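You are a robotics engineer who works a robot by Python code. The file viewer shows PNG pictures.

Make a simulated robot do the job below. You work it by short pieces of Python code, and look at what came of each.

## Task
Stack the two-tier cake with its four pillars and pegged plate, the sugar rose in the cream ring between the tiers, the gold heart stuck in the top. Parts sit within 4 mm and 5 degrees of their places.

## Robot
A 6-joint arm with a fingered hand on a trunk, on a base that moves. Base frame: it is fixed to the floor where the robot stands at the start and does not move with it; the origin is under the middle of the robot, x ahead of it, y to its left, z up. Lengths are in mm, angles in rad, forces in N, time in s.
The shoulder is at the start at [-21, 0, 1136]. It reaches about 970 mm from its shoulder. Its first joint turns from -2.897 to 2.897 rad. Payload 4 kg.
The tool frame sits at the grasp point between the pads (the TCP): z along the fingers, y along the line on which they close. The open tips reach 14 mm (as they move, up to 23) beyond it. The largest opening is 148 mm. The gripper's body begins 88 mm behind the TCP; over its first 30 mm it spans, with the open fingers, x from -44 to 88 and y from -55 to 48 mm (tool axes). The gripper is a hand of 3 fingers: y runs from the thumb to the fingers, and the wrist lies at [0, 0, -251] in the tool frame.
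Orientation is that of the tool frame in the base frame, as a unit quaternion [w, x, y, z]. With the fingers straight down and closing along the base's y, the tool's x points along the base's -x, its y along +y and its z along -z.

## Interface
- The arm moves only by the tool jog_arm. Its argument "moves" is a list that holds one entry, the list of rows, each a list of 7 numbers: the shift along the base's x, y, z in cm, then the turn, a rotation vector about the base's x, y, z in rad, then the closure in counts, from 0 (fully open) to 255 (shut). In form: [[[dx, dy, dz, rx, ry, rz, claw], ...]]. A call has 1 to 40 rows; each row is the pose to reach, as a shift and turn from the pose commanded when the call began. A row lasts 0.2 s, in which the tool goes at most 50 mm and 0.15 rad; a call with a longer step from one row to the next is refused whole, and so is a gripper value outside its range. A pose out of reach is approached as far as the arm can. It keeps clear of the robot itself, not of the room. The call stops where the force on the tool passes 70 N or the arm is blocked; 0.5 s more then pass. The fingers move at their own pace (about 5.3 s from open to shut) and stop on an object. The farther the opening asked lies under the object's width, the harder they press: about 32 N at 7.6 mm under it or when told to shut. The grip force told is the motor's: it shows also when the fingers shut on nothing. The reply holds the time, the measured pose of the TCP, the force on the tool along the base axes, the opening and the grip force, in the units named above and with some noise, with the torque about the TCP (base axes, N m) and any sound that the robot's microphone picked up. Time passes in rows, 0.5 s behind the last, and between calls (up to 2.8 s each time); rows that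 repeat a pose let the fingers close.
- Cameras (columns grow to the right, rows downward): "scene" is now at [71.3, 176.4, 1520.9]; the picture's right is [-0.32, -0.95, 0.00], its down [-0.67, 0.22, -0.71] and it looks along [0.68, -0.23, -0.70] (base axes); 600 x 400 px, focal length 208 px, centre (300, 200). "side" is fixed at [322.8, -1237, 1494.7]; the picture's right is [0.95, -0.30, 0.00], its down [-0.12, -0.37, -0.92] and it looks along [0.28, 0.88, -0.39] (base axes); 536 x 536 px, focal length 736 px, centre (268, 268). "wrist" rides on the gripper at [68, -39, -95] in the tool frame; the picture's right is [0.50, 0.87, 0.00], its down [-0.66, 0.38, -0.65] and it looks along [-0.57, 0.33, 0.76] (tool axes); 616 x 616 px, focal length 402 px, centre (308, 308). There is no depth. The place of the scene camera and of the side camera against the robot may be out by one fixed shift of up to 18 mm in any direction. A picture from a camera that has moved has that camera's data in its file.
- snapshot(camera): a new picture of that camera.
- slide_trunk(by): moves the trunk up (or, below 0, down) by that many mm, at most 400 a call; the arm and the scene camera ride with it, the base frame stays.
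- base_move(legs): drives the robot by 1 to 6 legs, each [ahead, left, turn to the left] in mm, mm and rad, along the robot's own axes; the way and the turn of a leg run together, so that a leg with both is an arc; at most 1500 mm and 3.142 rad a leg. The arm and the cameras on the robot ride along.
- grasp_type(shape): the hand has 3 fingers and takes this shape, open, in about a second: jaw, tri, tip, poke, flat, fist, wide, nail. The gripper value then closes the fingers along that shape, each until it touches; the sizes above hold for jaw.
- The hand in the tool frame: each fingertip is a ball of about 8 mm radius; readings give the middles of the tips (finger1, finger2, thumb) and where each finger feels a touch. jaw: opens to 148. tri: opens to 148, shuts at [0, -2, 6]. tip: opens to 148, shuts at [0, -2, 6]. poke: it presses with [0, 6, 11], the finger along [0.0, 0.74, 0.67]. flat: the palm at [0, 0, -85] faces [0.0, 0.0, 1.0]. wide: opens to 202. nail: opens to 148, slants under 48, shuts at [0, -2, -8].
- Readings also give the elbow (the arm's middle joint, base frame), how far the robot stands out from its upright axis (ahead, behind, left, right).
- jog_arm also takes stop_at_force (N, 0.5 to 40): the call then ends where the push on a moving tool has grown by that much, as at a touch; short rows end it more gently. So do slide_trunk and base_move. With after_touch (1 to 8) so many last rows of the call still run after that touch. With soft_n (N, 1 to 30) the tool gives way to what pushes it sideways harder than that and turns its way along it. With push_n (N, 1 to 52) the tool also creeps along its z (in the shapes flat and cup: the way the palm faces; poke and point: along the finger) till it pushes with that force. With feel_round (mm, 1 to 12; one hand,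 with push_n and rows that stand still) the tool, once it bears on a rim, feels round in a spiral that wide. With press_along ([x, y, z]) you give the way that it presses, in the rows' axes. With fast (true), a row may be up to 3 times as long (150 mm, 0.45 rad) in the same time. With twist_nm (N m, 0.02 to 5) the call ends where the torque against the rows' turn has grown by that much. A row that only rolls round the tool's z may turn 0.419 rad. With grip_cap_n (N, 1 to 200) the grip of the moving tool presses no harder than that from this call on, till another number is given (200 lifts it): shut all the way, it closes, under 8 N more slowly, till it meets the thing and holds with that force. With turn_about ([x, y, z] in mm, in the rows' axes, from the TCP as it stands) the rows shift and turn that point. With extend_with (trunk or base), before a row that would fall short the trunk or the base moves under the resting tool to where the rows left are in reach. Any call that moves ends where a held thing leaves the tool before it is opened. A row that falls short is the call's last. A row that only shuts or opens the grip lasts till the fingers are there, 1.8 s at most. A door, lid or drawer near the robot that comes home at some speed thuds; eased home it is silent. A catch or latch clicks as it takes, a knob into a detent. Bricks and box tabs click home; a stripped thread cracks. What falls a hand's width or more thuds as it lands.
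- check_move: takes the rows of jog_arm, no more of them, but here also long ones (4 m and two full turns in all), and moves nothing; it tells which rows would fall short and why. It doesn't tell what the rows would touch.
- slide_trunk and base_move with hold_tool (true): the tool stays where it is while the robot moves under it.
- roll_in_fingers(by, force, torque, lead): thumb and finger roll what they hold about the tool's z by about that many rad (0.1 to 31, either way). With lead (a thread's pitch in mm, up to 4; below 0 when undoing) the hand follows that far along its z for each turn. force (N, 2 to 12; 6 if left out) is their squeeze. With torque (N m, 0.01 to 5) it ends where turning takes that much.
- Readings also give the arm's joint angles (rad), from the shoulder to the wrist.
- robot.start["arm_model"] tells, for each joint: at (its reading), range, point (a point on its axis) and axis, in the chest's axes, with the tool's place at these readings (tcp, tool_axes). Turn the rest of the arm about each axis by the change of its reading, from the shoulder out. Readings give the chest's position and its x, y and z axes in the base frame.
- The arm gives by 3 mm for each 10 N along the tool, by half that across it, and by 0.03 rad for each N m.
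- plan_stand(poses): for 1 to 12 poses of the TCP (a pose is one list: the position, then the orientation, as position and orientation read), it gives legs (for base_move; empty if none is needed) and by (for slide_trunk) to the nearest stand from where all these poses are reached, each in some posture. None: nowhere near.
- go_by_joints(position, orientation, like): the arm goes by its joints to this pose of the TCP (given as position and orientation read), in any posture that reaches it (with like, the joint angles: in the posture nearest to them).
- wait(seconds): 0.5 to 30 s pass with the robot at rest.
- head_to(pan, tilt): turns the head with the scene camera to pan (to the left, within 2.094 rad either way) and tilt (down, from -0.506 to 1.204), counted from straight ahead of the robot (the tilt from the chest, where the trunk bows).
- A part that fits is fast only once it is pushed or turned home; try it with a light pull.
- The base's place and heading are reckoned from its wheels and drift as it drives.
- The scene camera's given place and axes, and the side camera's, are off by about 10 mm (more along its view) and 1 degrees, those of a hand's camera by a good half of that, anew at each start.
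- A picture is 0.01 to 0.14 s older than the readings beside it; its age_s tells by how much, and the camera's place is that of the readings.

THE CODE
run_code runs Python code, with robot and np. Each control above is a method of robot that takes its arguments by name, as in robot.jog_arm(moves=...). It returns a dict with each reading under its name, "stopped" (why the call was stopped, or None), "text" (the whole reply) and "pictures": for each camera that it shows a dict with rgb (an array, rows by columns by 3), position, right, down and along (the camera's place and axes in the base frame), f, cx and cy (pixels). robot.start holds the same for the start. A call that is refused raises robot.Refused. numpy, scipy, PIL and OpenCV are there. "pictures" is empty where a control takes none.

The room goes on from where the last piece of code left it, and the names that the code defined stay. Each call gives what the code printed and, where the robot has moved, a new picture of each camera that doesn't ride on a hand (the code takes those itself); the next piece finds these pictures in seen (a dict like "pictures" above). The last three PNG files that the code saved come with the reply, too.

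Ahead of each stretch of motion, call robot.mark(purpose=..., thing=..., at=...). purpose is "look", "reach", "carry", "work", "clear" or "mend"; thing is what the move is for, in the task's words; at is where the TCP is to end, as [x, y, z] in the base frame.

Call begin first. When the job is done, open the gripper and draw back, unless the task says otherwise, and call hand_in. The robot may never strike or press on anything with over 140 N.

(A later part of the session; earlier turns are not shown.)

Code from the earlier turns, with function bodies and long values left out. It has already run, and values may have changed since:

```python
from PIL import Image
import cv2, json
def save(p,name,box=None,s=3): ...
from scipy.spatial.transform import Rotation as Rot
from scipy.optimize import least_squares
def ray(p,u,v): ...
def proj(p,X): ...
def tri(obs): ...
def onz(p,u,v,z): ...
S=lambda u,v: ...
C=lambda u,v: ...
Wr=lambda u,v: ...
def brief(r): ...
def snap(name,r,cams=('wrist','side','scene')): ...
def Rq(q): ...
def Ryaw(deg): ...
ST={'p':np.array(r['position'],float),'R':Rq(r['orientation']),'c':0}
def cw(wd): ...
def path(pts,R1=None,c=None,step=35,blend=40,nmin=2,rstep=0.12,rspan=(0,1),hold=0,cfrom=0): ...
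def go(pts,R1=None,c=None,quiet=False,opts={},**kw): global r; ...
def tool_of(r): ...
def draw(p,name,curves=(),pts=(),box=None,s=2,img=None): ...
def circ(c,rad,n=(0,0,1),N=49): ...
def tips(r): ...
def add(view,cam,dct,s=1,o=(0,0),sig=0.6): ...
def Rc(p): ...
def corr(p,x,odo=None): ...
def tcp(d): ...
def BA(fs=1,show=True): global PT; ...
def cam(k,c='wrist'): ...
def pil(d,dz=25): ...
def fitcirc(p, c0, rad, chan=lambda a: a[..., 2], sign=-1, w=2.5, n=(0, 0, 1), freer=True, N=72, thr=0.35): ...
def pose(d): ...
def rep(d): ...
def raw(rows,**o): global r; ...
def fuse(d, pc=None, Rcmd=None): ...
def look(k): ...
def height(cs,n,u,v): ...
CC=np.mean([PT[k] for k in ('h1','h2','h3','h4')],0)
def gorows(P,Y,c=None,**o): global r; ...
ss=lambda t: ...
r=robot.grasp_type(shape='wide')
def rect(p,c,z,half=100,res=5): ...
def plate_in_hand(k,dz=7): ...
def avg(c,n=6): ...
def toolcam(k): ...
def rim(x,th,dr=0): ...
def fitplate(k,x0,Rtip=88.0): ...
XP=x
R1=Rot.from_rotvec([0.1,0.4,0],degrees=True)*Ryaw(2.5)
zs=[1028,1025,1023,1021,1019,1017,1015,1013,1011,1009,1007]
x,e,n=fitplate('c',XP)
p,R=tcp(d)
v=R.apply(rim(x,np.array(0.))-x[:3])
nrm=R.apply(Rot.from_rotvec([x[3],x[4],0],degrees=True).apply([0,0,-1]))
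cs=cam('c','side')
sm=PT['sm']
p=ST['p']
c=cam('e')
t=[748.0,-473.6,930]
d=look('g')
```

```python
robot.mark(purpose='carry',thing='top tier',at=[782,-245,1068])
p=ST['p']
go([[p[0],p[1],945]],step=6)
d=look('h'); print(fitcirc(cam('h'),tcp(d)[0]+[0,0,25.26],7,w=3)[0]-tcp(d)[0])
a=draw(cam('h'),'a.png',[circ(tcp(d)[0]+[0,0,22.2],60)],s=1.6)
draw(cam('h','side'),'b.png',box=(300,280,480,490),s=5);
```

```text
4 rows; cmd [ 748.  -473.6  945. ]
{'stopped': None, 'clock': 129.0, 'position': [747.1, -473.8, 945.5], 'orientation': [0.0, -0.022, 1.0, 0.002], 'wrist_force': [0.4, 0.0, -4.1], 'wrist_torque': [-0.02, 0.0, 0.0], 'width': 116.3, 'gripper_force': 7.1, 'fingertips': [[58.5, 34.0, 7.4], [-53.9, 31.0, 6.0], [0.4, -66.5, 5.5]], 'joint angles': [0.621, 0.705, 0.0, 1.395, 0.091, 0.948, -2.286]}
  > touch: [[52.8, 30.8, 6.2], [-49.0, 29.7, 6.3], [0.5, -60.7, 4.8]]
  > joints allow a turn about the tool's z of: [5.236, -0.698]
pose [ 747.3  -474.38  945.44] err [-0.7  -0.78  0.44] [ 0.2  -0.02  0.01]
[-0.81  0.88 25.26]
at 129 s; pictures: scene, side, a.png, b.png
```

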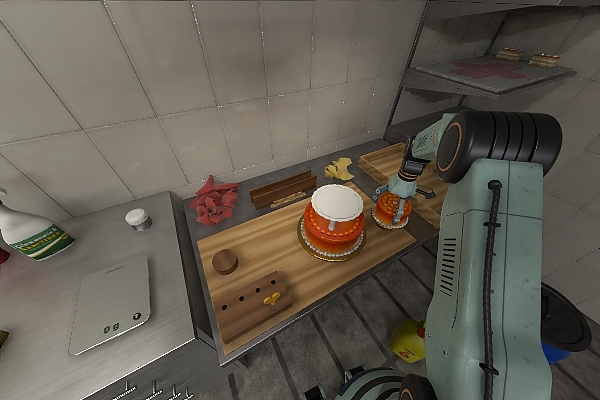

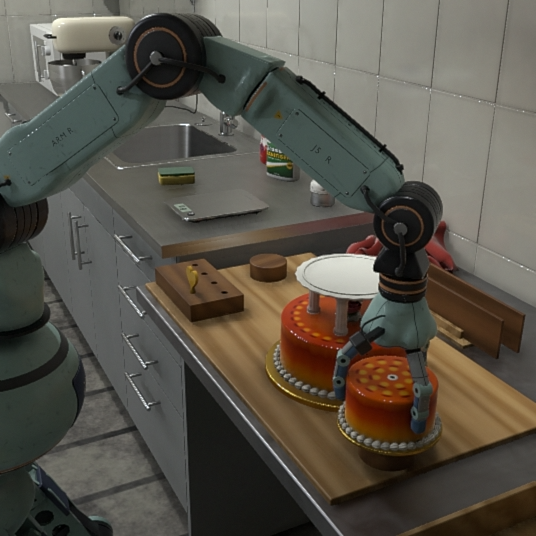

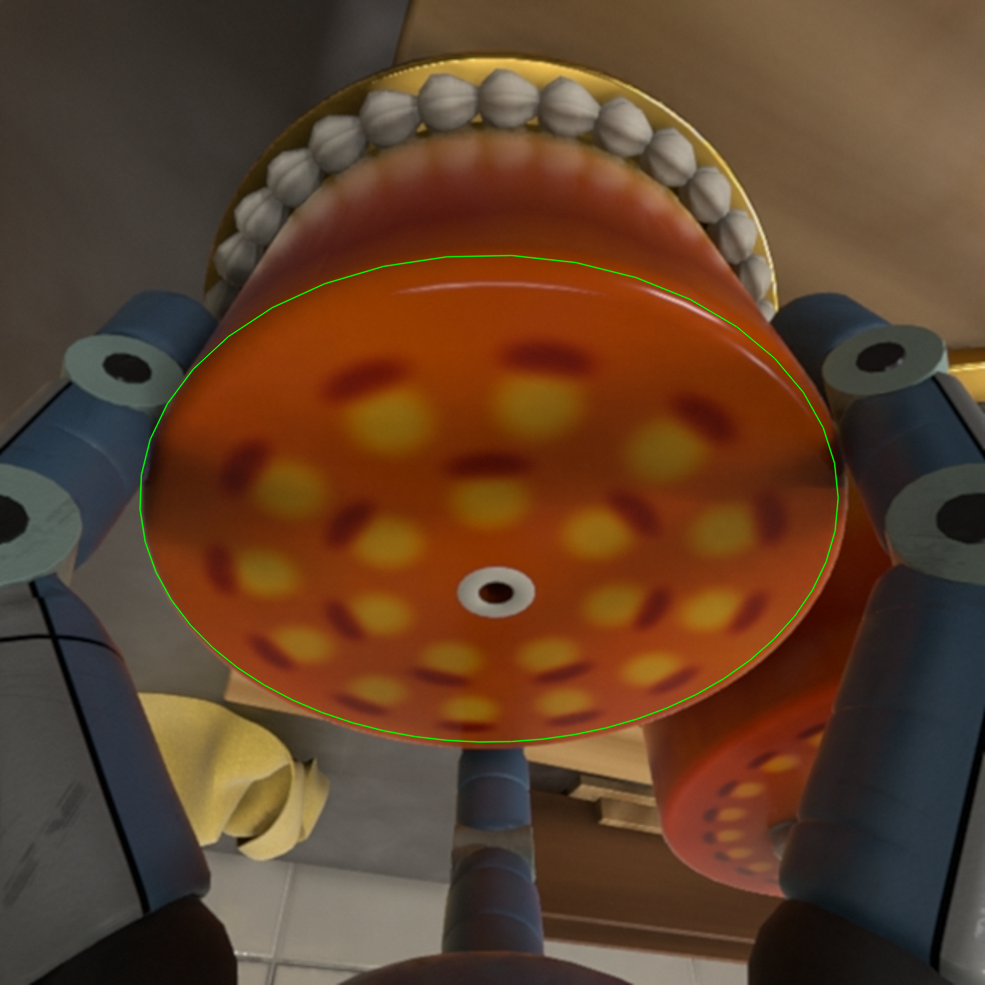

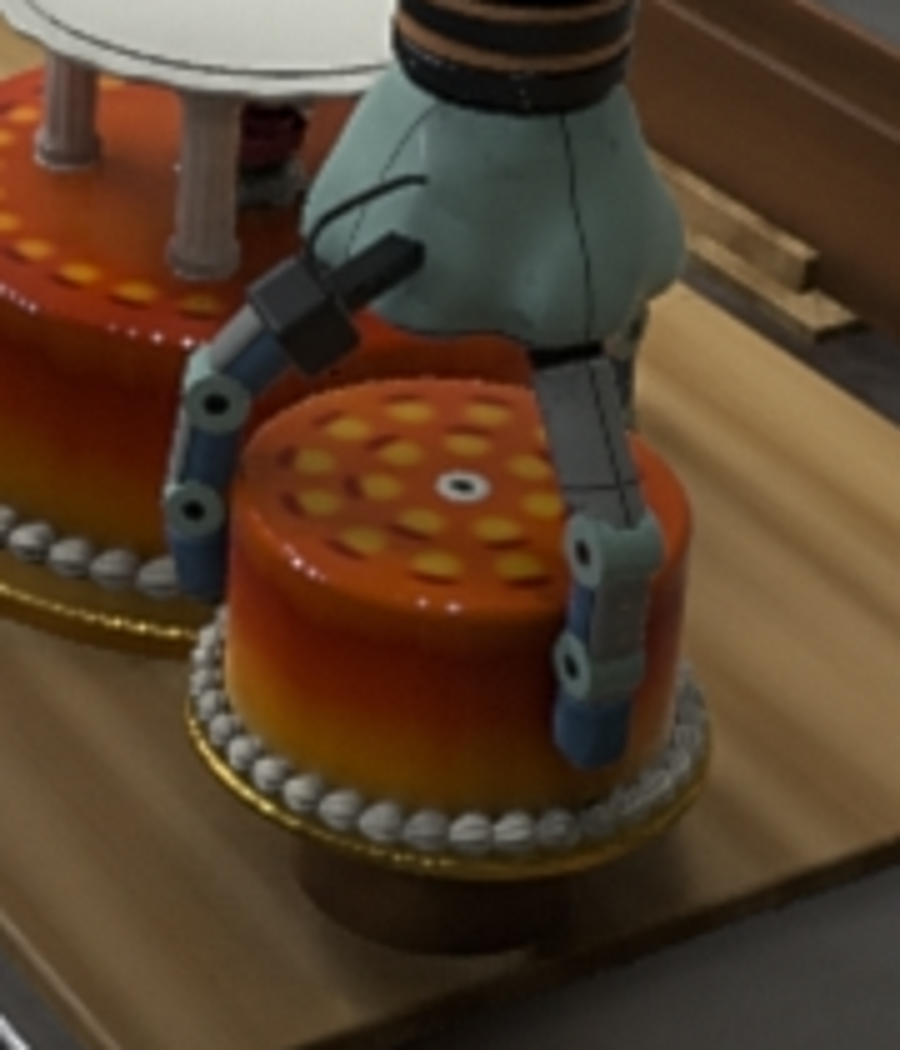

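```python
p=ST['p']; t=[781.9,-246.0,1081]
go([[p[0],p[1]+5,1108],[t[0],t[1],1108],t],step=24,blend=55)
d=look('i'); d['side']['rgb']=avg('side'); print(fitcirc(cam('i'),tcp(d)[0]+[0,0,25.26],7,w=3)[0]-tcp(d)[0])
p,R=tcp(d)
def rimw(c,ph=9.7):
    th=np.arange(0,361,2.5); rr=88-2.05*np.abs((th+7.5)%15-7.5)/7.5; a=np.radians(th+ph); return np.c_[rr*np.cos(a),rr*np.sin(a),0*a]+c
PL=np.array([781.6,-245.4,1018.8])
a=draw(cam('i'),'a.png',[rimw(PL),circ(p+[0,0,-46],72,N=97)],s=2)
draw(cam('i','side'),'b.png',[rimw(PL),circ(p+[0,0,-46],72,N=97)],box=(275,170,435,320),s=7);
```

```text
24 rows; cmd [ 781.9 -246.  1081. ]
{'stopped': None, 'clock': 134.1, 'position': [782.2, -246.6, 1080.7], 'orientation': [0.0, -0.022, 1.0, 0.002], 'wrist_force': [-0.7, 0.2, -4.9], 'wrist_torque': [-0.03, -0.01, 0.0], 'width': 116.1, 'gripper_force': 6.9, 'fingertips': [[57.9, 35.6, 6.0], [-54.4, 32.3, 6.7], [0.9, -66.0, 6.5]], 'joint angles': [0.227, 0.372, 0.0, 1.532, 0.033, 1.121, -1.857]}
  > touch: [[52.7, 32.1, 5.7], [-48.9, 30.1, 6.0], [0.1, -60.1, 4.9]]
  > joints allow a turn about the tool's z of: [4.712, -1.047]
pose [ 782.26 -246.64 1080.45] err [ 0.36 -0.64 -0.55] [ 0.21 -0.03  0.  ]
[-0.89  1.63 25.26]
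at 134 s; pictures: scene, side, a.png, b.png
```

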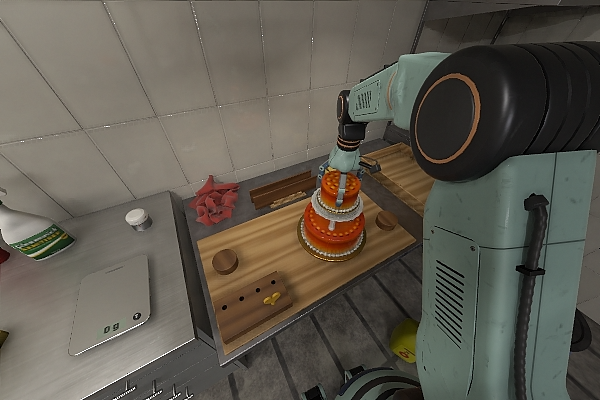

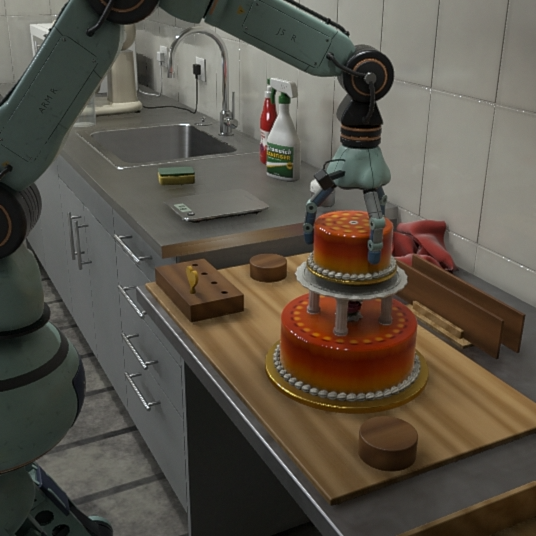

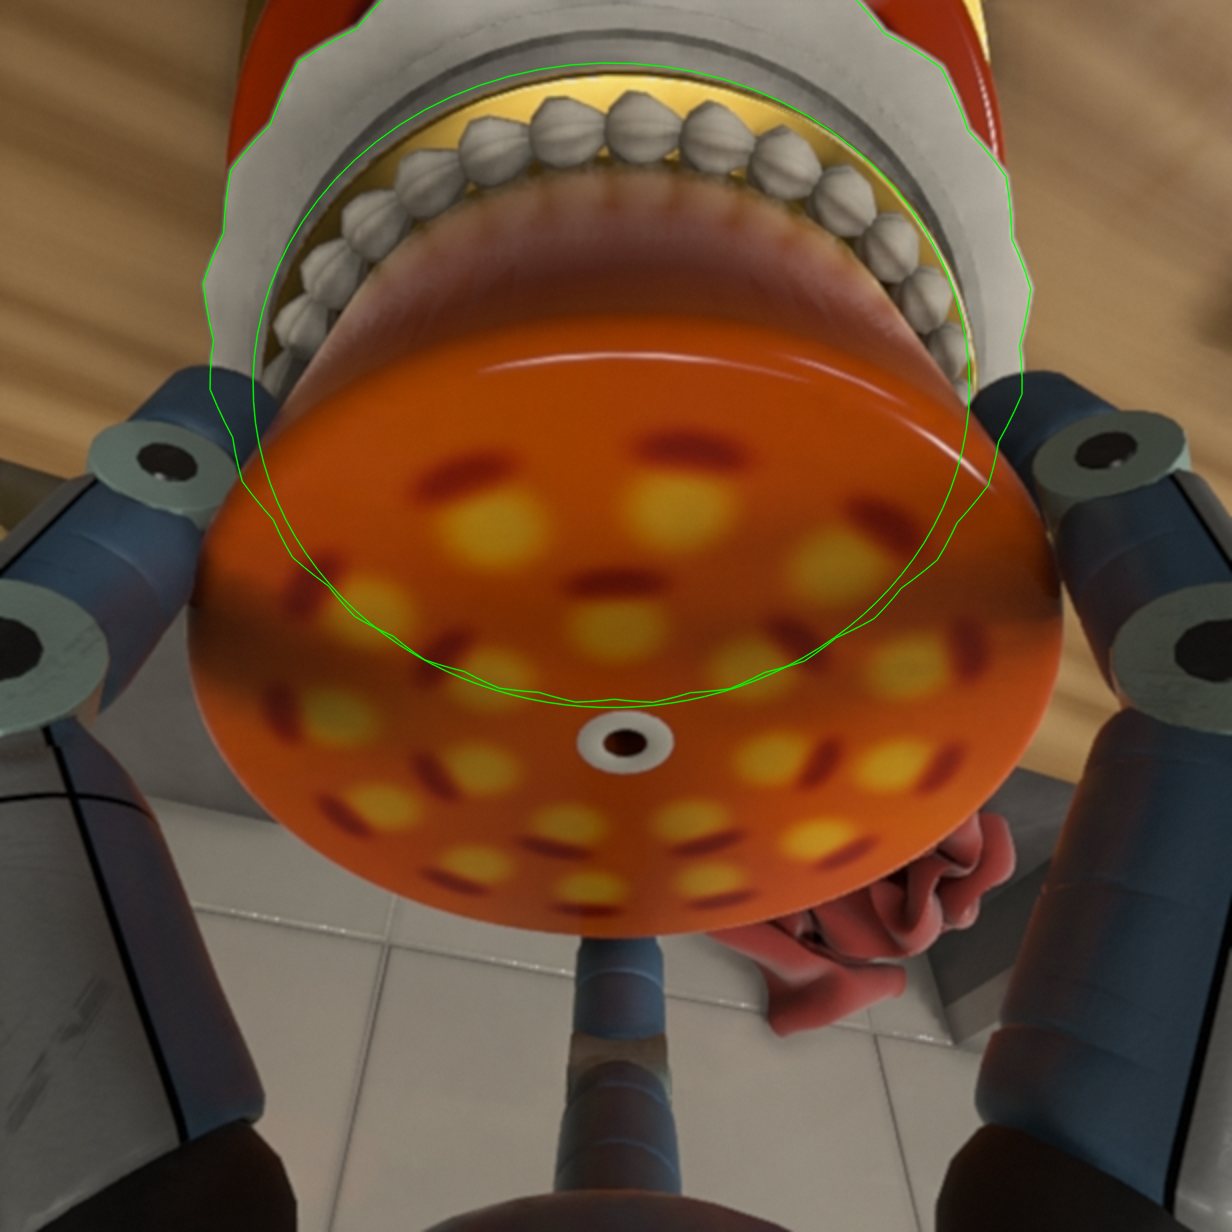

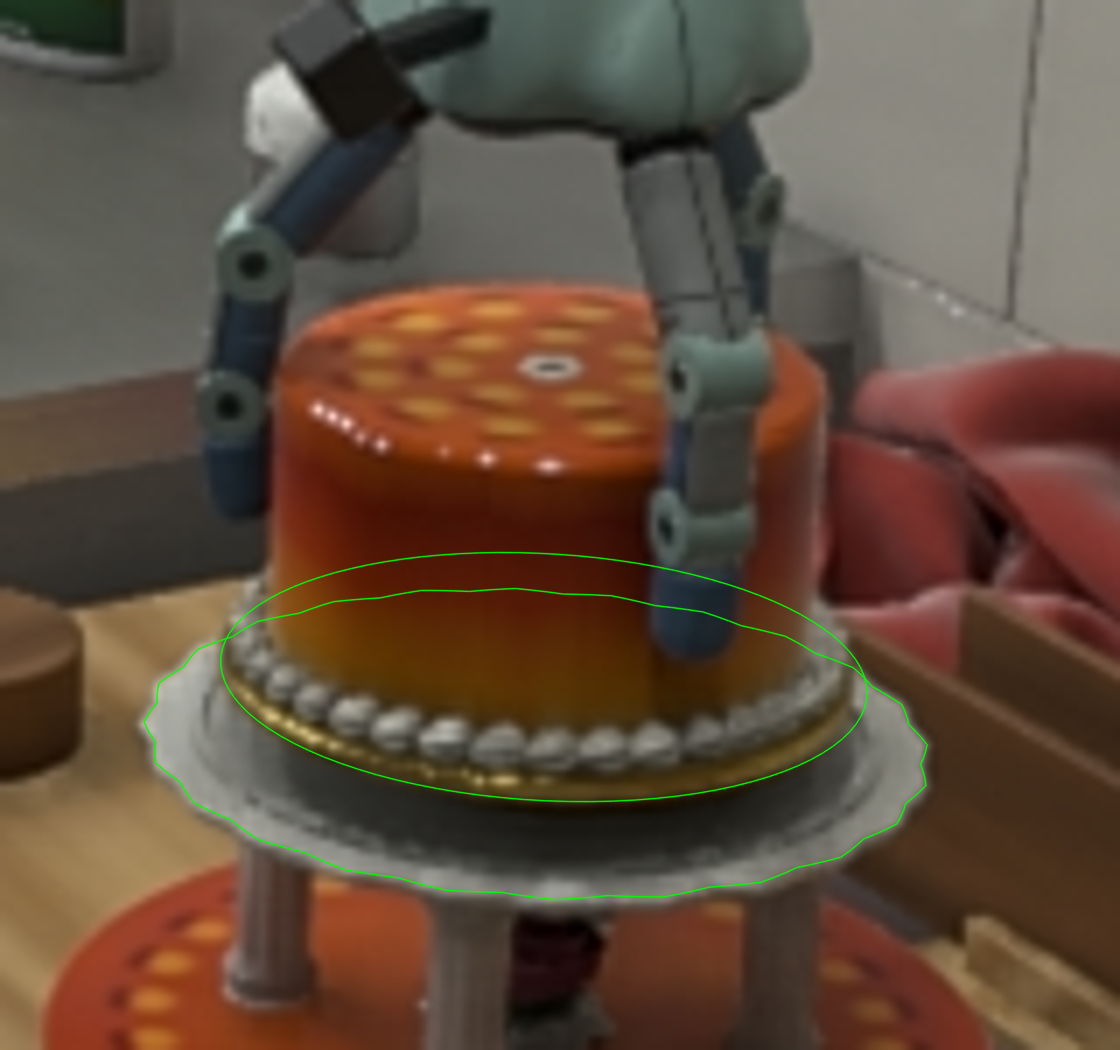

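```python
p=ST['p'].copy()
zs=[1077,1074,1072,1070,1068,1066,1064,1062]
gorows([[p[0],p[1]-0.3,z] for z in zs],[2.5]*len(zs),stop_at_force=6)
d=snap('j',r); rep(d); fuse(d); d['side']['rgb']=avg('side')
p,R=tcp(d); print(fitcirc(cam('j'),p+[0,0,25.26],7,w=3))
a=draw(cam('j'),'a.png',box=(60,0,560,400),s=2.4)
draw(cam('j','side'),'b.png',box=(275,170,435,320),s=7);
ims=[]
for k,h in (('B',70),('C',70),('O',140)):
    u,v=proj(cam(k),[582,38,918]).astype(int); ims.append(draw(cam(k),None,box=(u-h,v-h,u+h,v+h),s=280/h)); print(k,u-h,v-h)
u,v=proj(cam('j','side'),[582,38,912]).astype(int); print(u-20,v-20); ims.append(draw(cam('j','side'),None,box=(u-20,v-20,u+20,v+20),s=14))
Image.fromarray(np.vstack([np.hstack(ims[:2]),np.hstack(ims[2:])])).save('c.png')
```

```text
{'stopped': "stopped in row 8: the force on the tool changed by as much as was asked; the commanded pose now lies on the row's line, as far along as the tool got", 'clock': 136.5, 'position': [783.5, -247.4, 1064.7], 'orientation': [-0.001, -0.022, 1.0, 0.002], 'wrist_force': [-0.2, -0.8, -2.0], 'wrist_torque': [-0.04, 0.01, 0.03], 'width': 116.1, 'gripper_force': 7.1, 'fingertips': [[57.3, 34.8, 7.0], [-54.4, 32.3, 6.7], [0.9, -66.0, 6.5]], 'joint angles': [0.227, 0.387, 0.0, 1.553, 0.033, 1.084, -1.857]}
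  > touch: [[53.3, 30.7, 5.6], [-49.3, 30.2, 4.5], [-0.1, -59.8, 5.0]]
  > joints allow a turn about the tool's z of: [4.712, -1.047]
  > stopped in row 8: the force on the tool changed by as much as was asked; the commanded pose now lies on the row's line, as far along as the tool got
pose [ 783.42 -246.68 1064.48] err [-0.08  0.72 -0.22] [ 0.16  0.07 -0.02]
(array([ 782.91, -244.82, 1089.74]), 7.02, 73)
B 333 -4
C 361 62
O 93 3
172 260
at 137 s; pictures: scene, side, a.png, b.png, c.png
```

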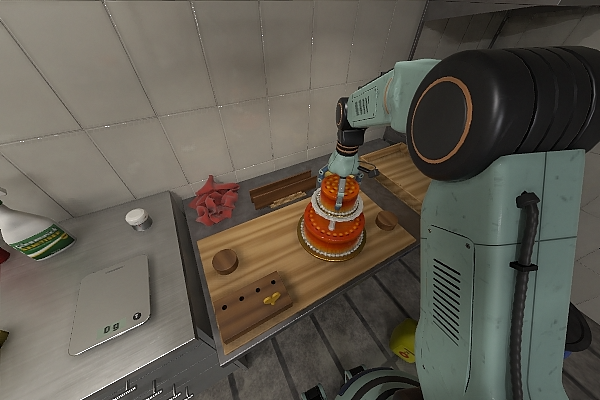

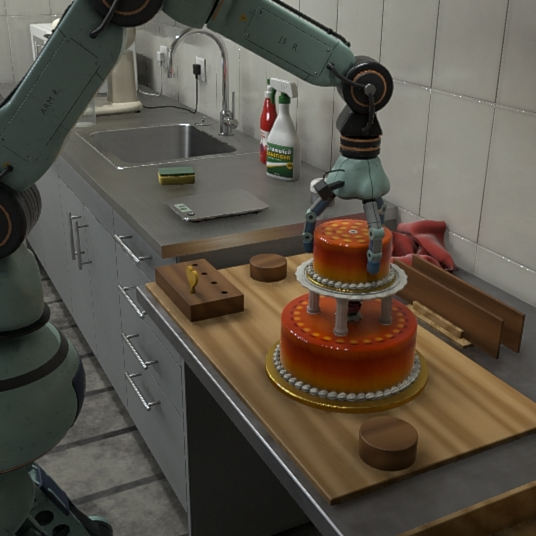

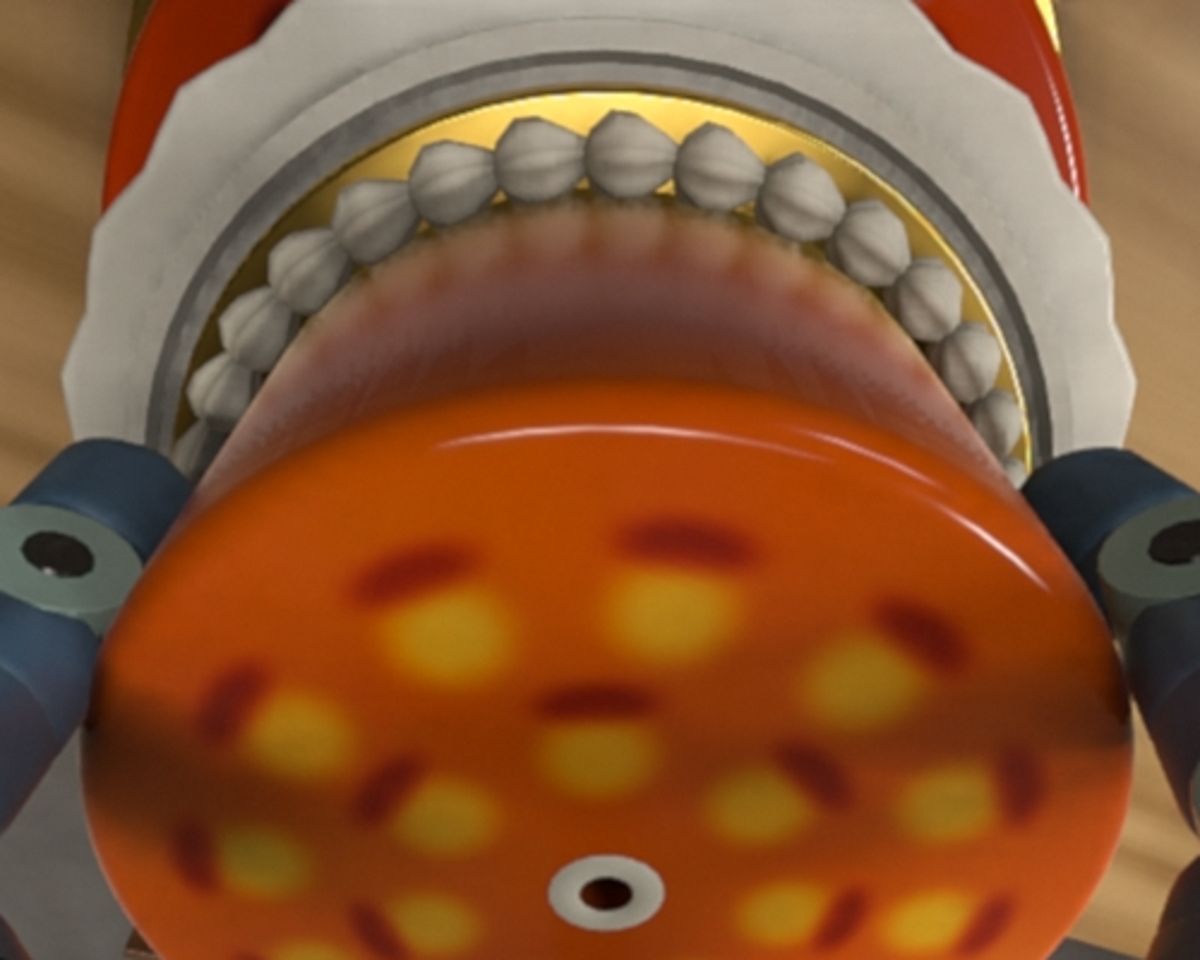

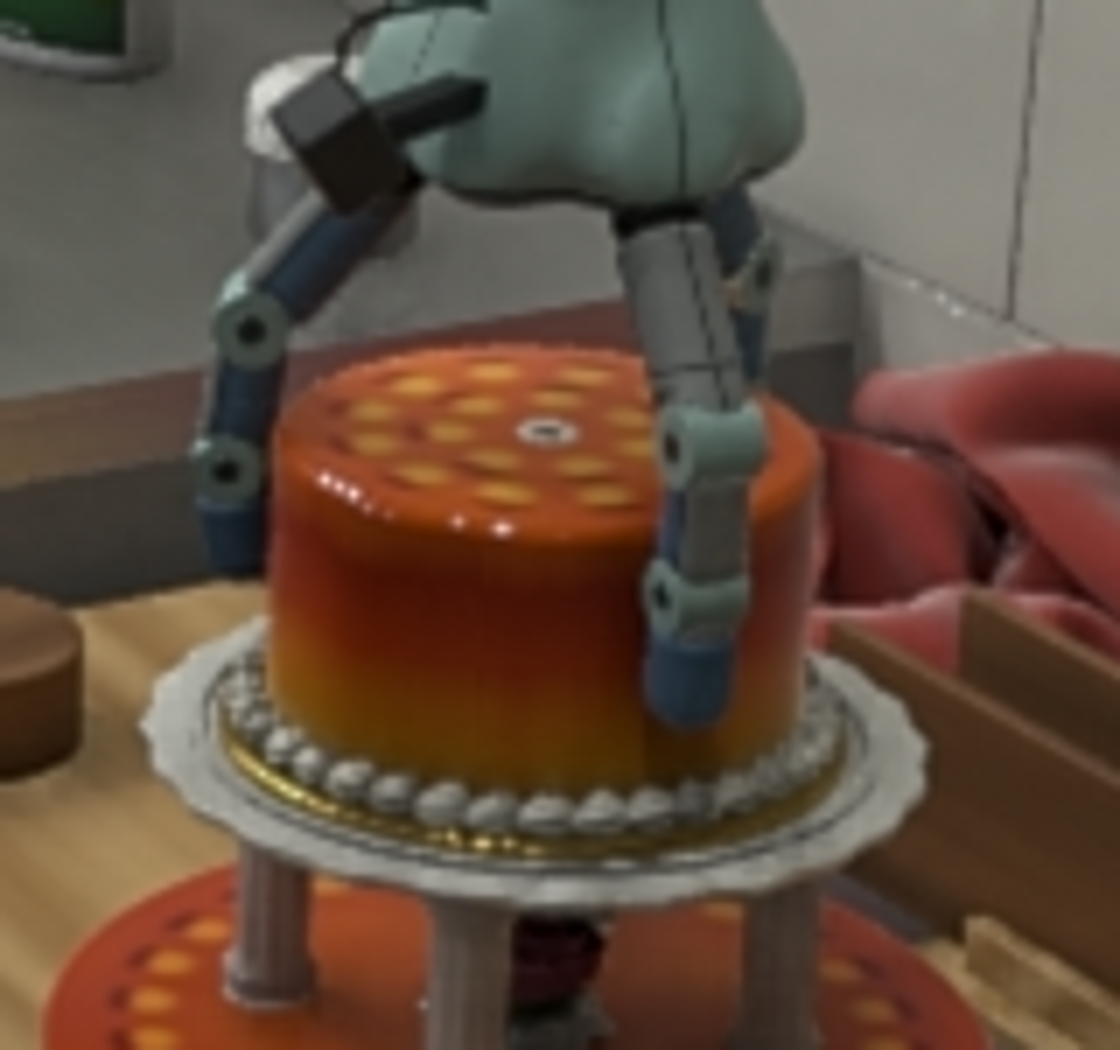

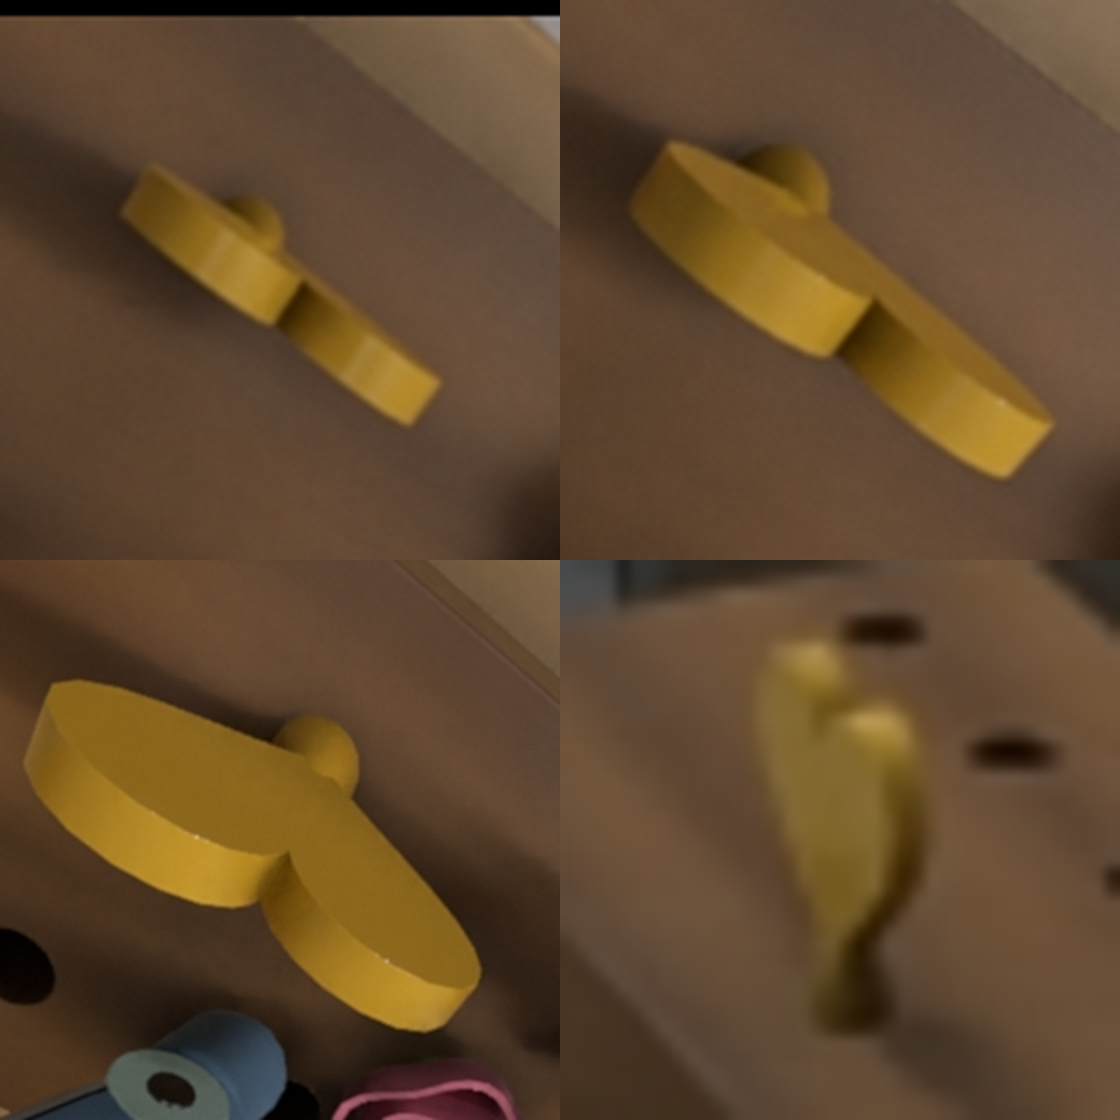

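```python
c=cam('j'); T=[(180,88),(93,232),(62,377),(1028,95),(1108,238),(1136,383)]
X=np.array([onz(c,60+u/2.4,v/2.4,1018.8) for u,v in T]); s=least_squares(lambda x:np.linalg.norm(X[:,:2]-x[:2],axis=1)-x[2],[781,-245,88]); print('plate',s.x)
T=[(172,440),(200,308),(283,192),(420,112),(610,83),(800,118),(925,198),(1003,308),(1033,440)]
X=np.array([onz(c,60+u/2.4,v/2.4,1021) for u,v in T]); s=least_squares(lambda x:np.linalg.norm(X[:,:2]-x[:2],axis=1)-x[2],[781,-245,72]); print('board',s.x)
print('top',tri([(c,60+606/2.4,893/2.4),(cam('j','side'),275+548/7,170+430/7)]))
N,e=tri([(cam('B'),333+303/4,-4+281/4),(cam('C'),361+315/4,62+299/4),(cam('O'),93+145,3+145.5)]); print('notch',N,e)
E1,e1=tri([(cam('B'),333+152/4,-4+164/4),(cam('C'),361+110/4,62+141/4),(cam('O'),93+26,3+62)])
E2,e2=tri([(cam('B'),333+442/4,-4+382/4),(cam('C'),361+494/4,62+425/4),(cam('O'),93+481/2,3+(978-560)/2)]); print(E1,e1,E2,e2,np.degrees(np.arctan2(*(E2-E1)[1::-1])))
ux=(E2-E1)*[1,1,0]; ux/=np.linalg.norm(ux); nx=np.cross(ux,[0,0,1]); print(ux,nx)
B1=onz(cam('B'),333+121/4,-4+213/4,E1[2]); B2=onz(cam('B'),333+410/4,-4+427/4,E2[2]); print('thick',(B1-E1)@nx,(B2-E2)@nx)
t=np.arange(-40,40,0.1); zz=np.arange(945,880,-0.1)
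X=np.array([N[0],N[1],0])+t[None,:,None]*ux+zz[:,None,None]*np.array([0,0,1.])
uv=proj(cam('O'),X)-.5; im=cv2.remap(cam('O')['rgb'],uv[...,0].astype(np.float32),uv[...,1].astype(np.float32),cv2.INTER_CUBIC)
for z in range(890,945,10): cv2.line(im,(0,(945-z)*10),(799,(945-z)*10),(0,255,0),1); cv2.putText(im,str(z),(3,(945-z)*10-3),0,0.5,(255,255,255))
for k in range(0,800,100): cv2.line(im,(k,0),(k,649),(0,255,0),1)
Image.fromarray(im).save('a.png')
```

```text
plate [ 781.7  -245.91   87.53]
board [ 781.66 -245.58   71.59]
top (array([ 780.17, -246.7 , 1092.19]), [0.0, 0.0])
notch [580.2   38.71 923.91] [0.3, 0.4, 0.2]
[583.95  14.22 922.31] [0.2, 0.3, 0.1] [576.03  62.46 924.31] [0.5, 0.5, 0.3] 99.33098111942981
[-0.16  0.99  0.  ] [ 0.99  0.16 -0.  ]
thick 6.392211490325062 6.24587540528081
at 137 s; pictures: a.png
```

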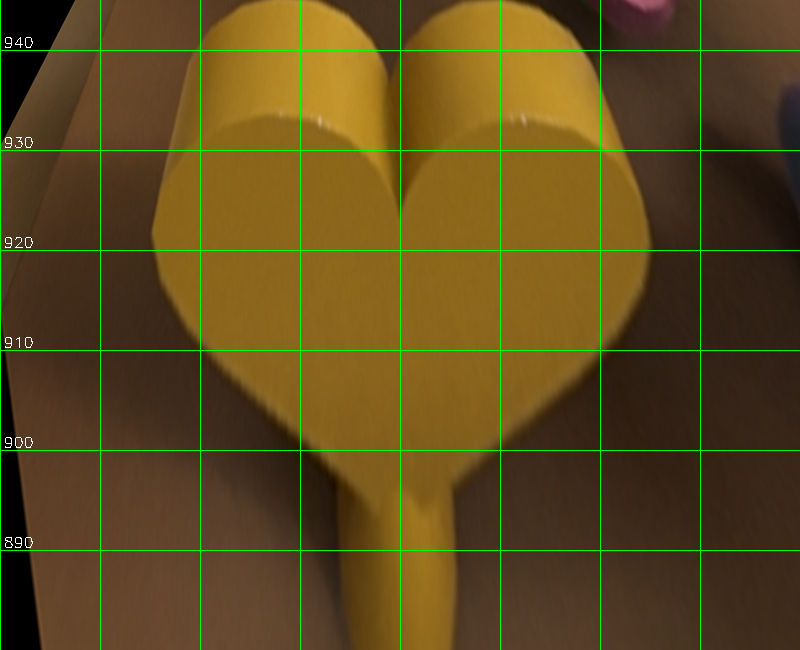

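```python
cww=lambda wd:float(255*(1-wd/202))
ST['p']=np.array([782.6,-246.6,1064.6])
robot.mark(purpose='clear',thing='top tier',at=[782,-246,1065])
raw([[0,0,-0.5,cww(142)]]); print(r['stopped'],r['width'],r['wrist_force'])
assert r['width']>135
d=snap('k',r); fuse(d)
HC=N+3.15*nx; g=HC+3.4*nx
t=[g[0],g[1],962]; p=ST['p']
robot.mark(purpose='reach',thing='gold heart',at=[g[0],g[1],922])
rows,_,_,_=path([[p[0],p[1],1150],[660,-70,1140],[t[0],t[1],1030],t],Ryaw(-80.7),cww(34),step=32,blend=42,rspan=(0.27,0.85),rstep=0.14,cfrom=0.27)
print(robot.check_move(moves=[rows])['text'])
go([[p[0],p[1],1150],[660,-70,1140],[t[0],t[1],1030],t],Ryaw(-80.7),cww(34),step=32,blend=42,rspan=(0.27,0.85),rstep=0.14,cfrom=0.27)
d=look('l'); c=cam('l'); d['side']['rgb']=avg('side')
a=draw(c,'a.png',[circ([*HC[:2],886.8],6)],[N,E1,E2])
draw(cam('l','side'),'b.png',box=(140,170,440,420),s=4);
```

```text
None 142.4 [0.5, 0.0, -0.4]
every row is in reach
fingertips at the last pose, as now bent (base frame): [[614.0, 113.0, 956.0], [637.0, -22.0, 956.0], [508.0, 27.0, 956.0]]
27 rows; cmd [586.66  39.77 962.  ]
{'stopped': None, 'clock': 143.6, 'position': [585.5, 38.9, 962.2], 'orientation': [0.0, 0.647, 0.762, -0.001], 'wrist_force': [0.2, 0.8, -0.1], 'wrist_torque': [0.0, 0.01, 0.02], 'width': 33.6, 'gripper_force': 0.0, 'fingertips': [[22.1, 13.8, 5.6], [-20.7, 12.0, 5.8], [0.5, -24.7, 6.1]], 'joint angles': [-0.497, 0.199, 0.0, 2.258, -0.106, 0.579, 0.417]}
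  > joints allow a turn about the tool's z of: [2.618, -3.316]
pose [585.74  39.29 961.7 ] err [-0.92 -0.48 -0.3 ] [-0.09  0.03  0.06]
at 144 s; pictures: scene, side, a.png, b.png
```

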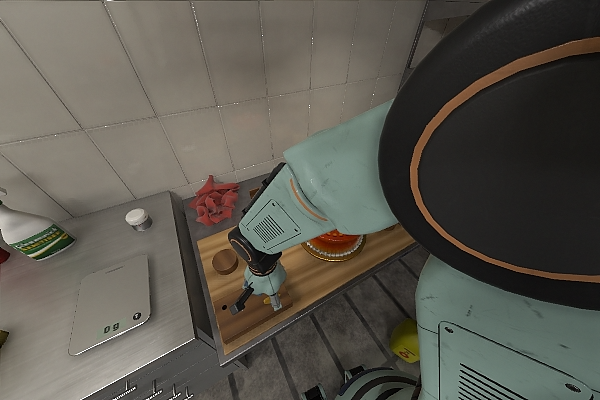

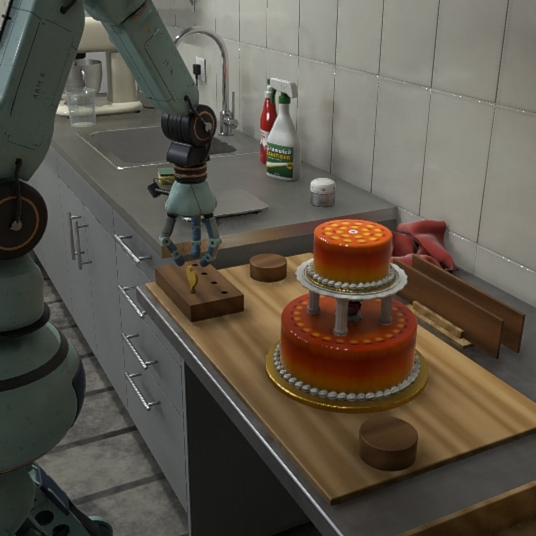

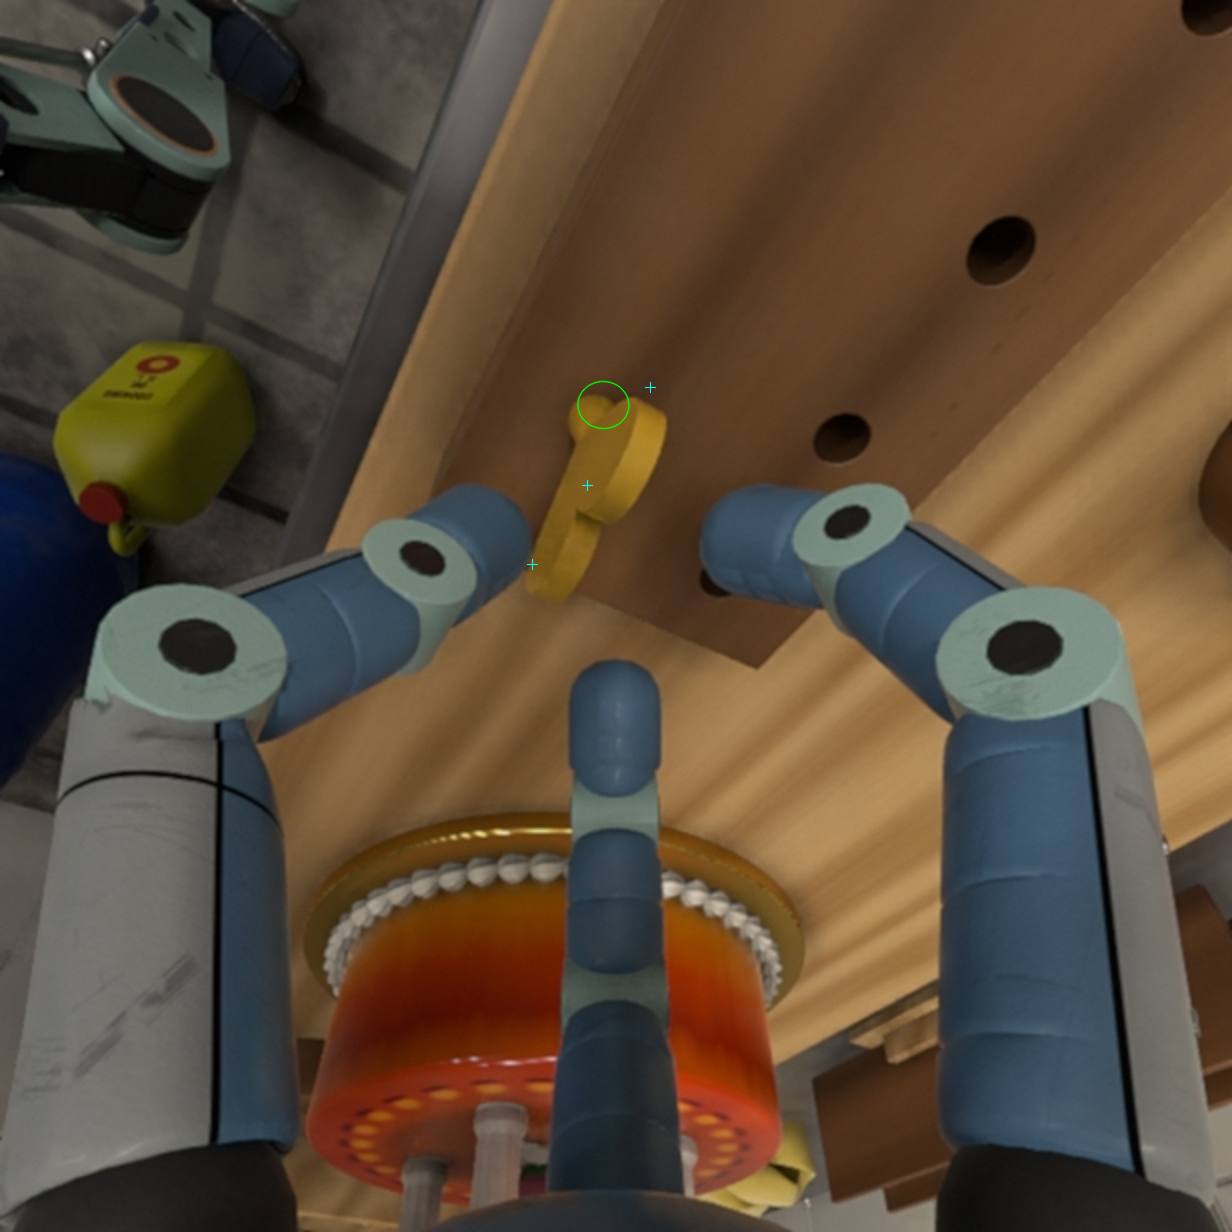

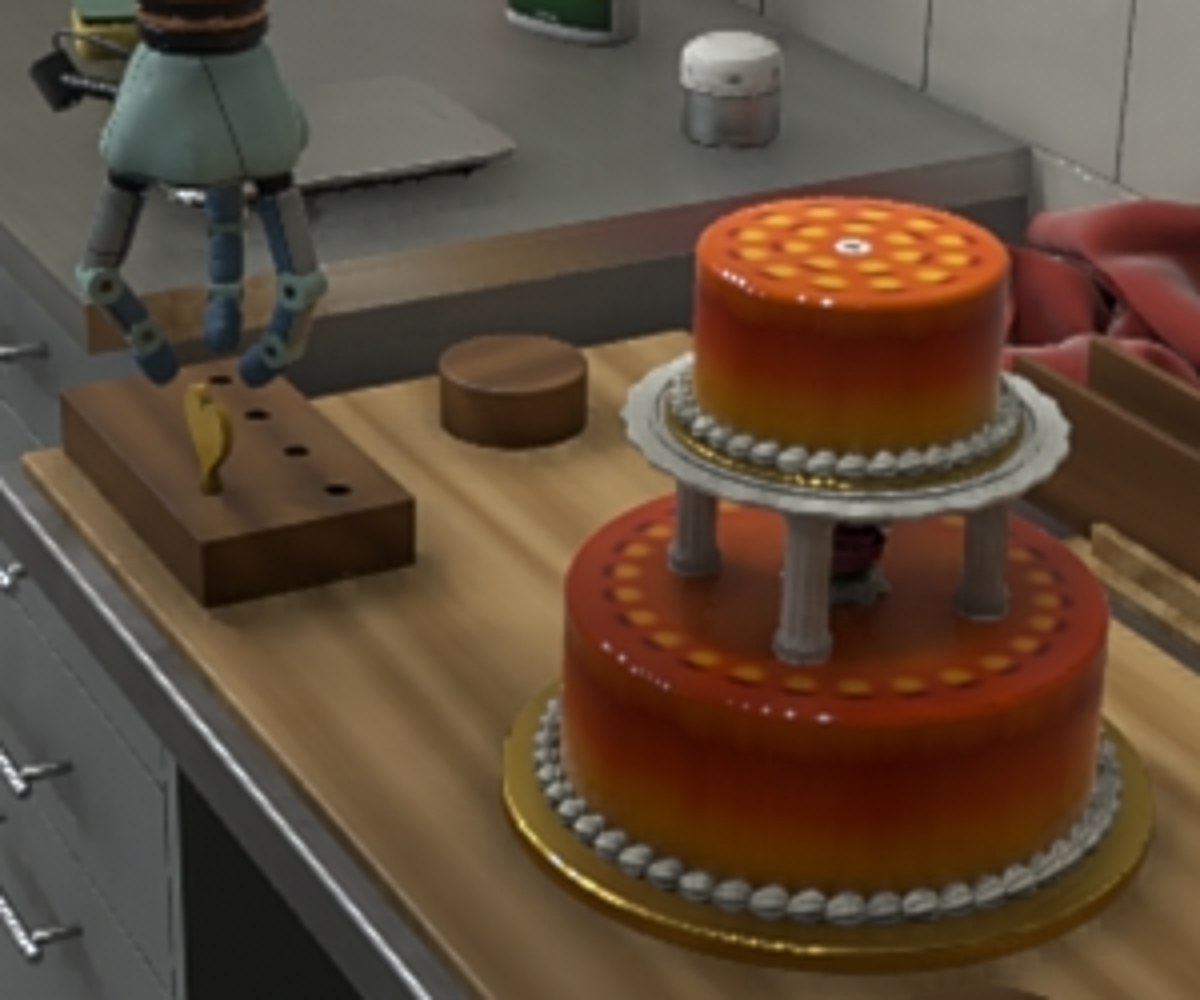

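```python
BH={n:np.array([*PT[n][:2],886.9]) for n in ('p1','p2','p3','p4')}
for k,ns in (('l',['p2','p3']),('K',['p3','p4']),('T',['p2','p3']),('O',['p4']),('N',['p2']),('H',['p4'])):
    for n in ns: print(k,n,fitcirc(cam(k),BH[n],7,chan=lambda a:a[...,0],sign=1,w=4.5))
print('b2',onz(cam('l'),758/2,668/2,886.8),PT['b2'])
print('notch',onz(cam('l'),577/2,510/2,N[2]))
print(tri([(cam('B'),333+303/4,-4+281/4),(cam('C'),361+315/4,62+299/4),(cam('O'),93+145,3+145.5),(cam('l'),577/2,510/2)]))
draw(cam('l'),'a.png',[circ([*HC[:2],886.8],6)]+[circ(b,7) for b in BH.values()],[N,E1,E2,PT['b2']],box=(240,90,540,350),s=4)
Image.fromarray(np.hstack([draw(cam(k,'side'),None,[circ([*HC[:2],886.8],6)],[N,E1,E2],box=(177,258,207,298),s=14) for k in 'Bil'])).save('b.png')
```

```text
l p2 (array([625.04, 118.35, 886.9 ]), 6.78, 73)
l p3 (array([633.46,  69.2 , 886.9 ]), 6.75, 73)
K p3 (array([632.68,  72.23, 886.9 ]), 6.79, 73)
K p4 (array([641.21,  23.06, 886.9 ]), 6.8, 73)
T p2 (array([623.97, 121.78, 886.9 ]), 6.81, 73)
T p3 (array([632.38,  72.63, 886.9 ]), 6.77, 73)
O p4 (array([640.39,  23.52, 886.9 ]), 6.82, 73)
N p2 (array([624.71, 121.19, 886.9 ]), 6.65, 73)
H p4 (array([641.79,  23.31, 886.9 ]), 6.76, 73)
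b2 [675.12   1.29 886.8 ] [674.31   3.89 886.82]
notch [582.18  32.66 923.91]
(array([579.53,  36.84, 929.51]), [0.7, 0.6, 1.9, 1.0])
at 144 s; pictures: a.png, b.png
```

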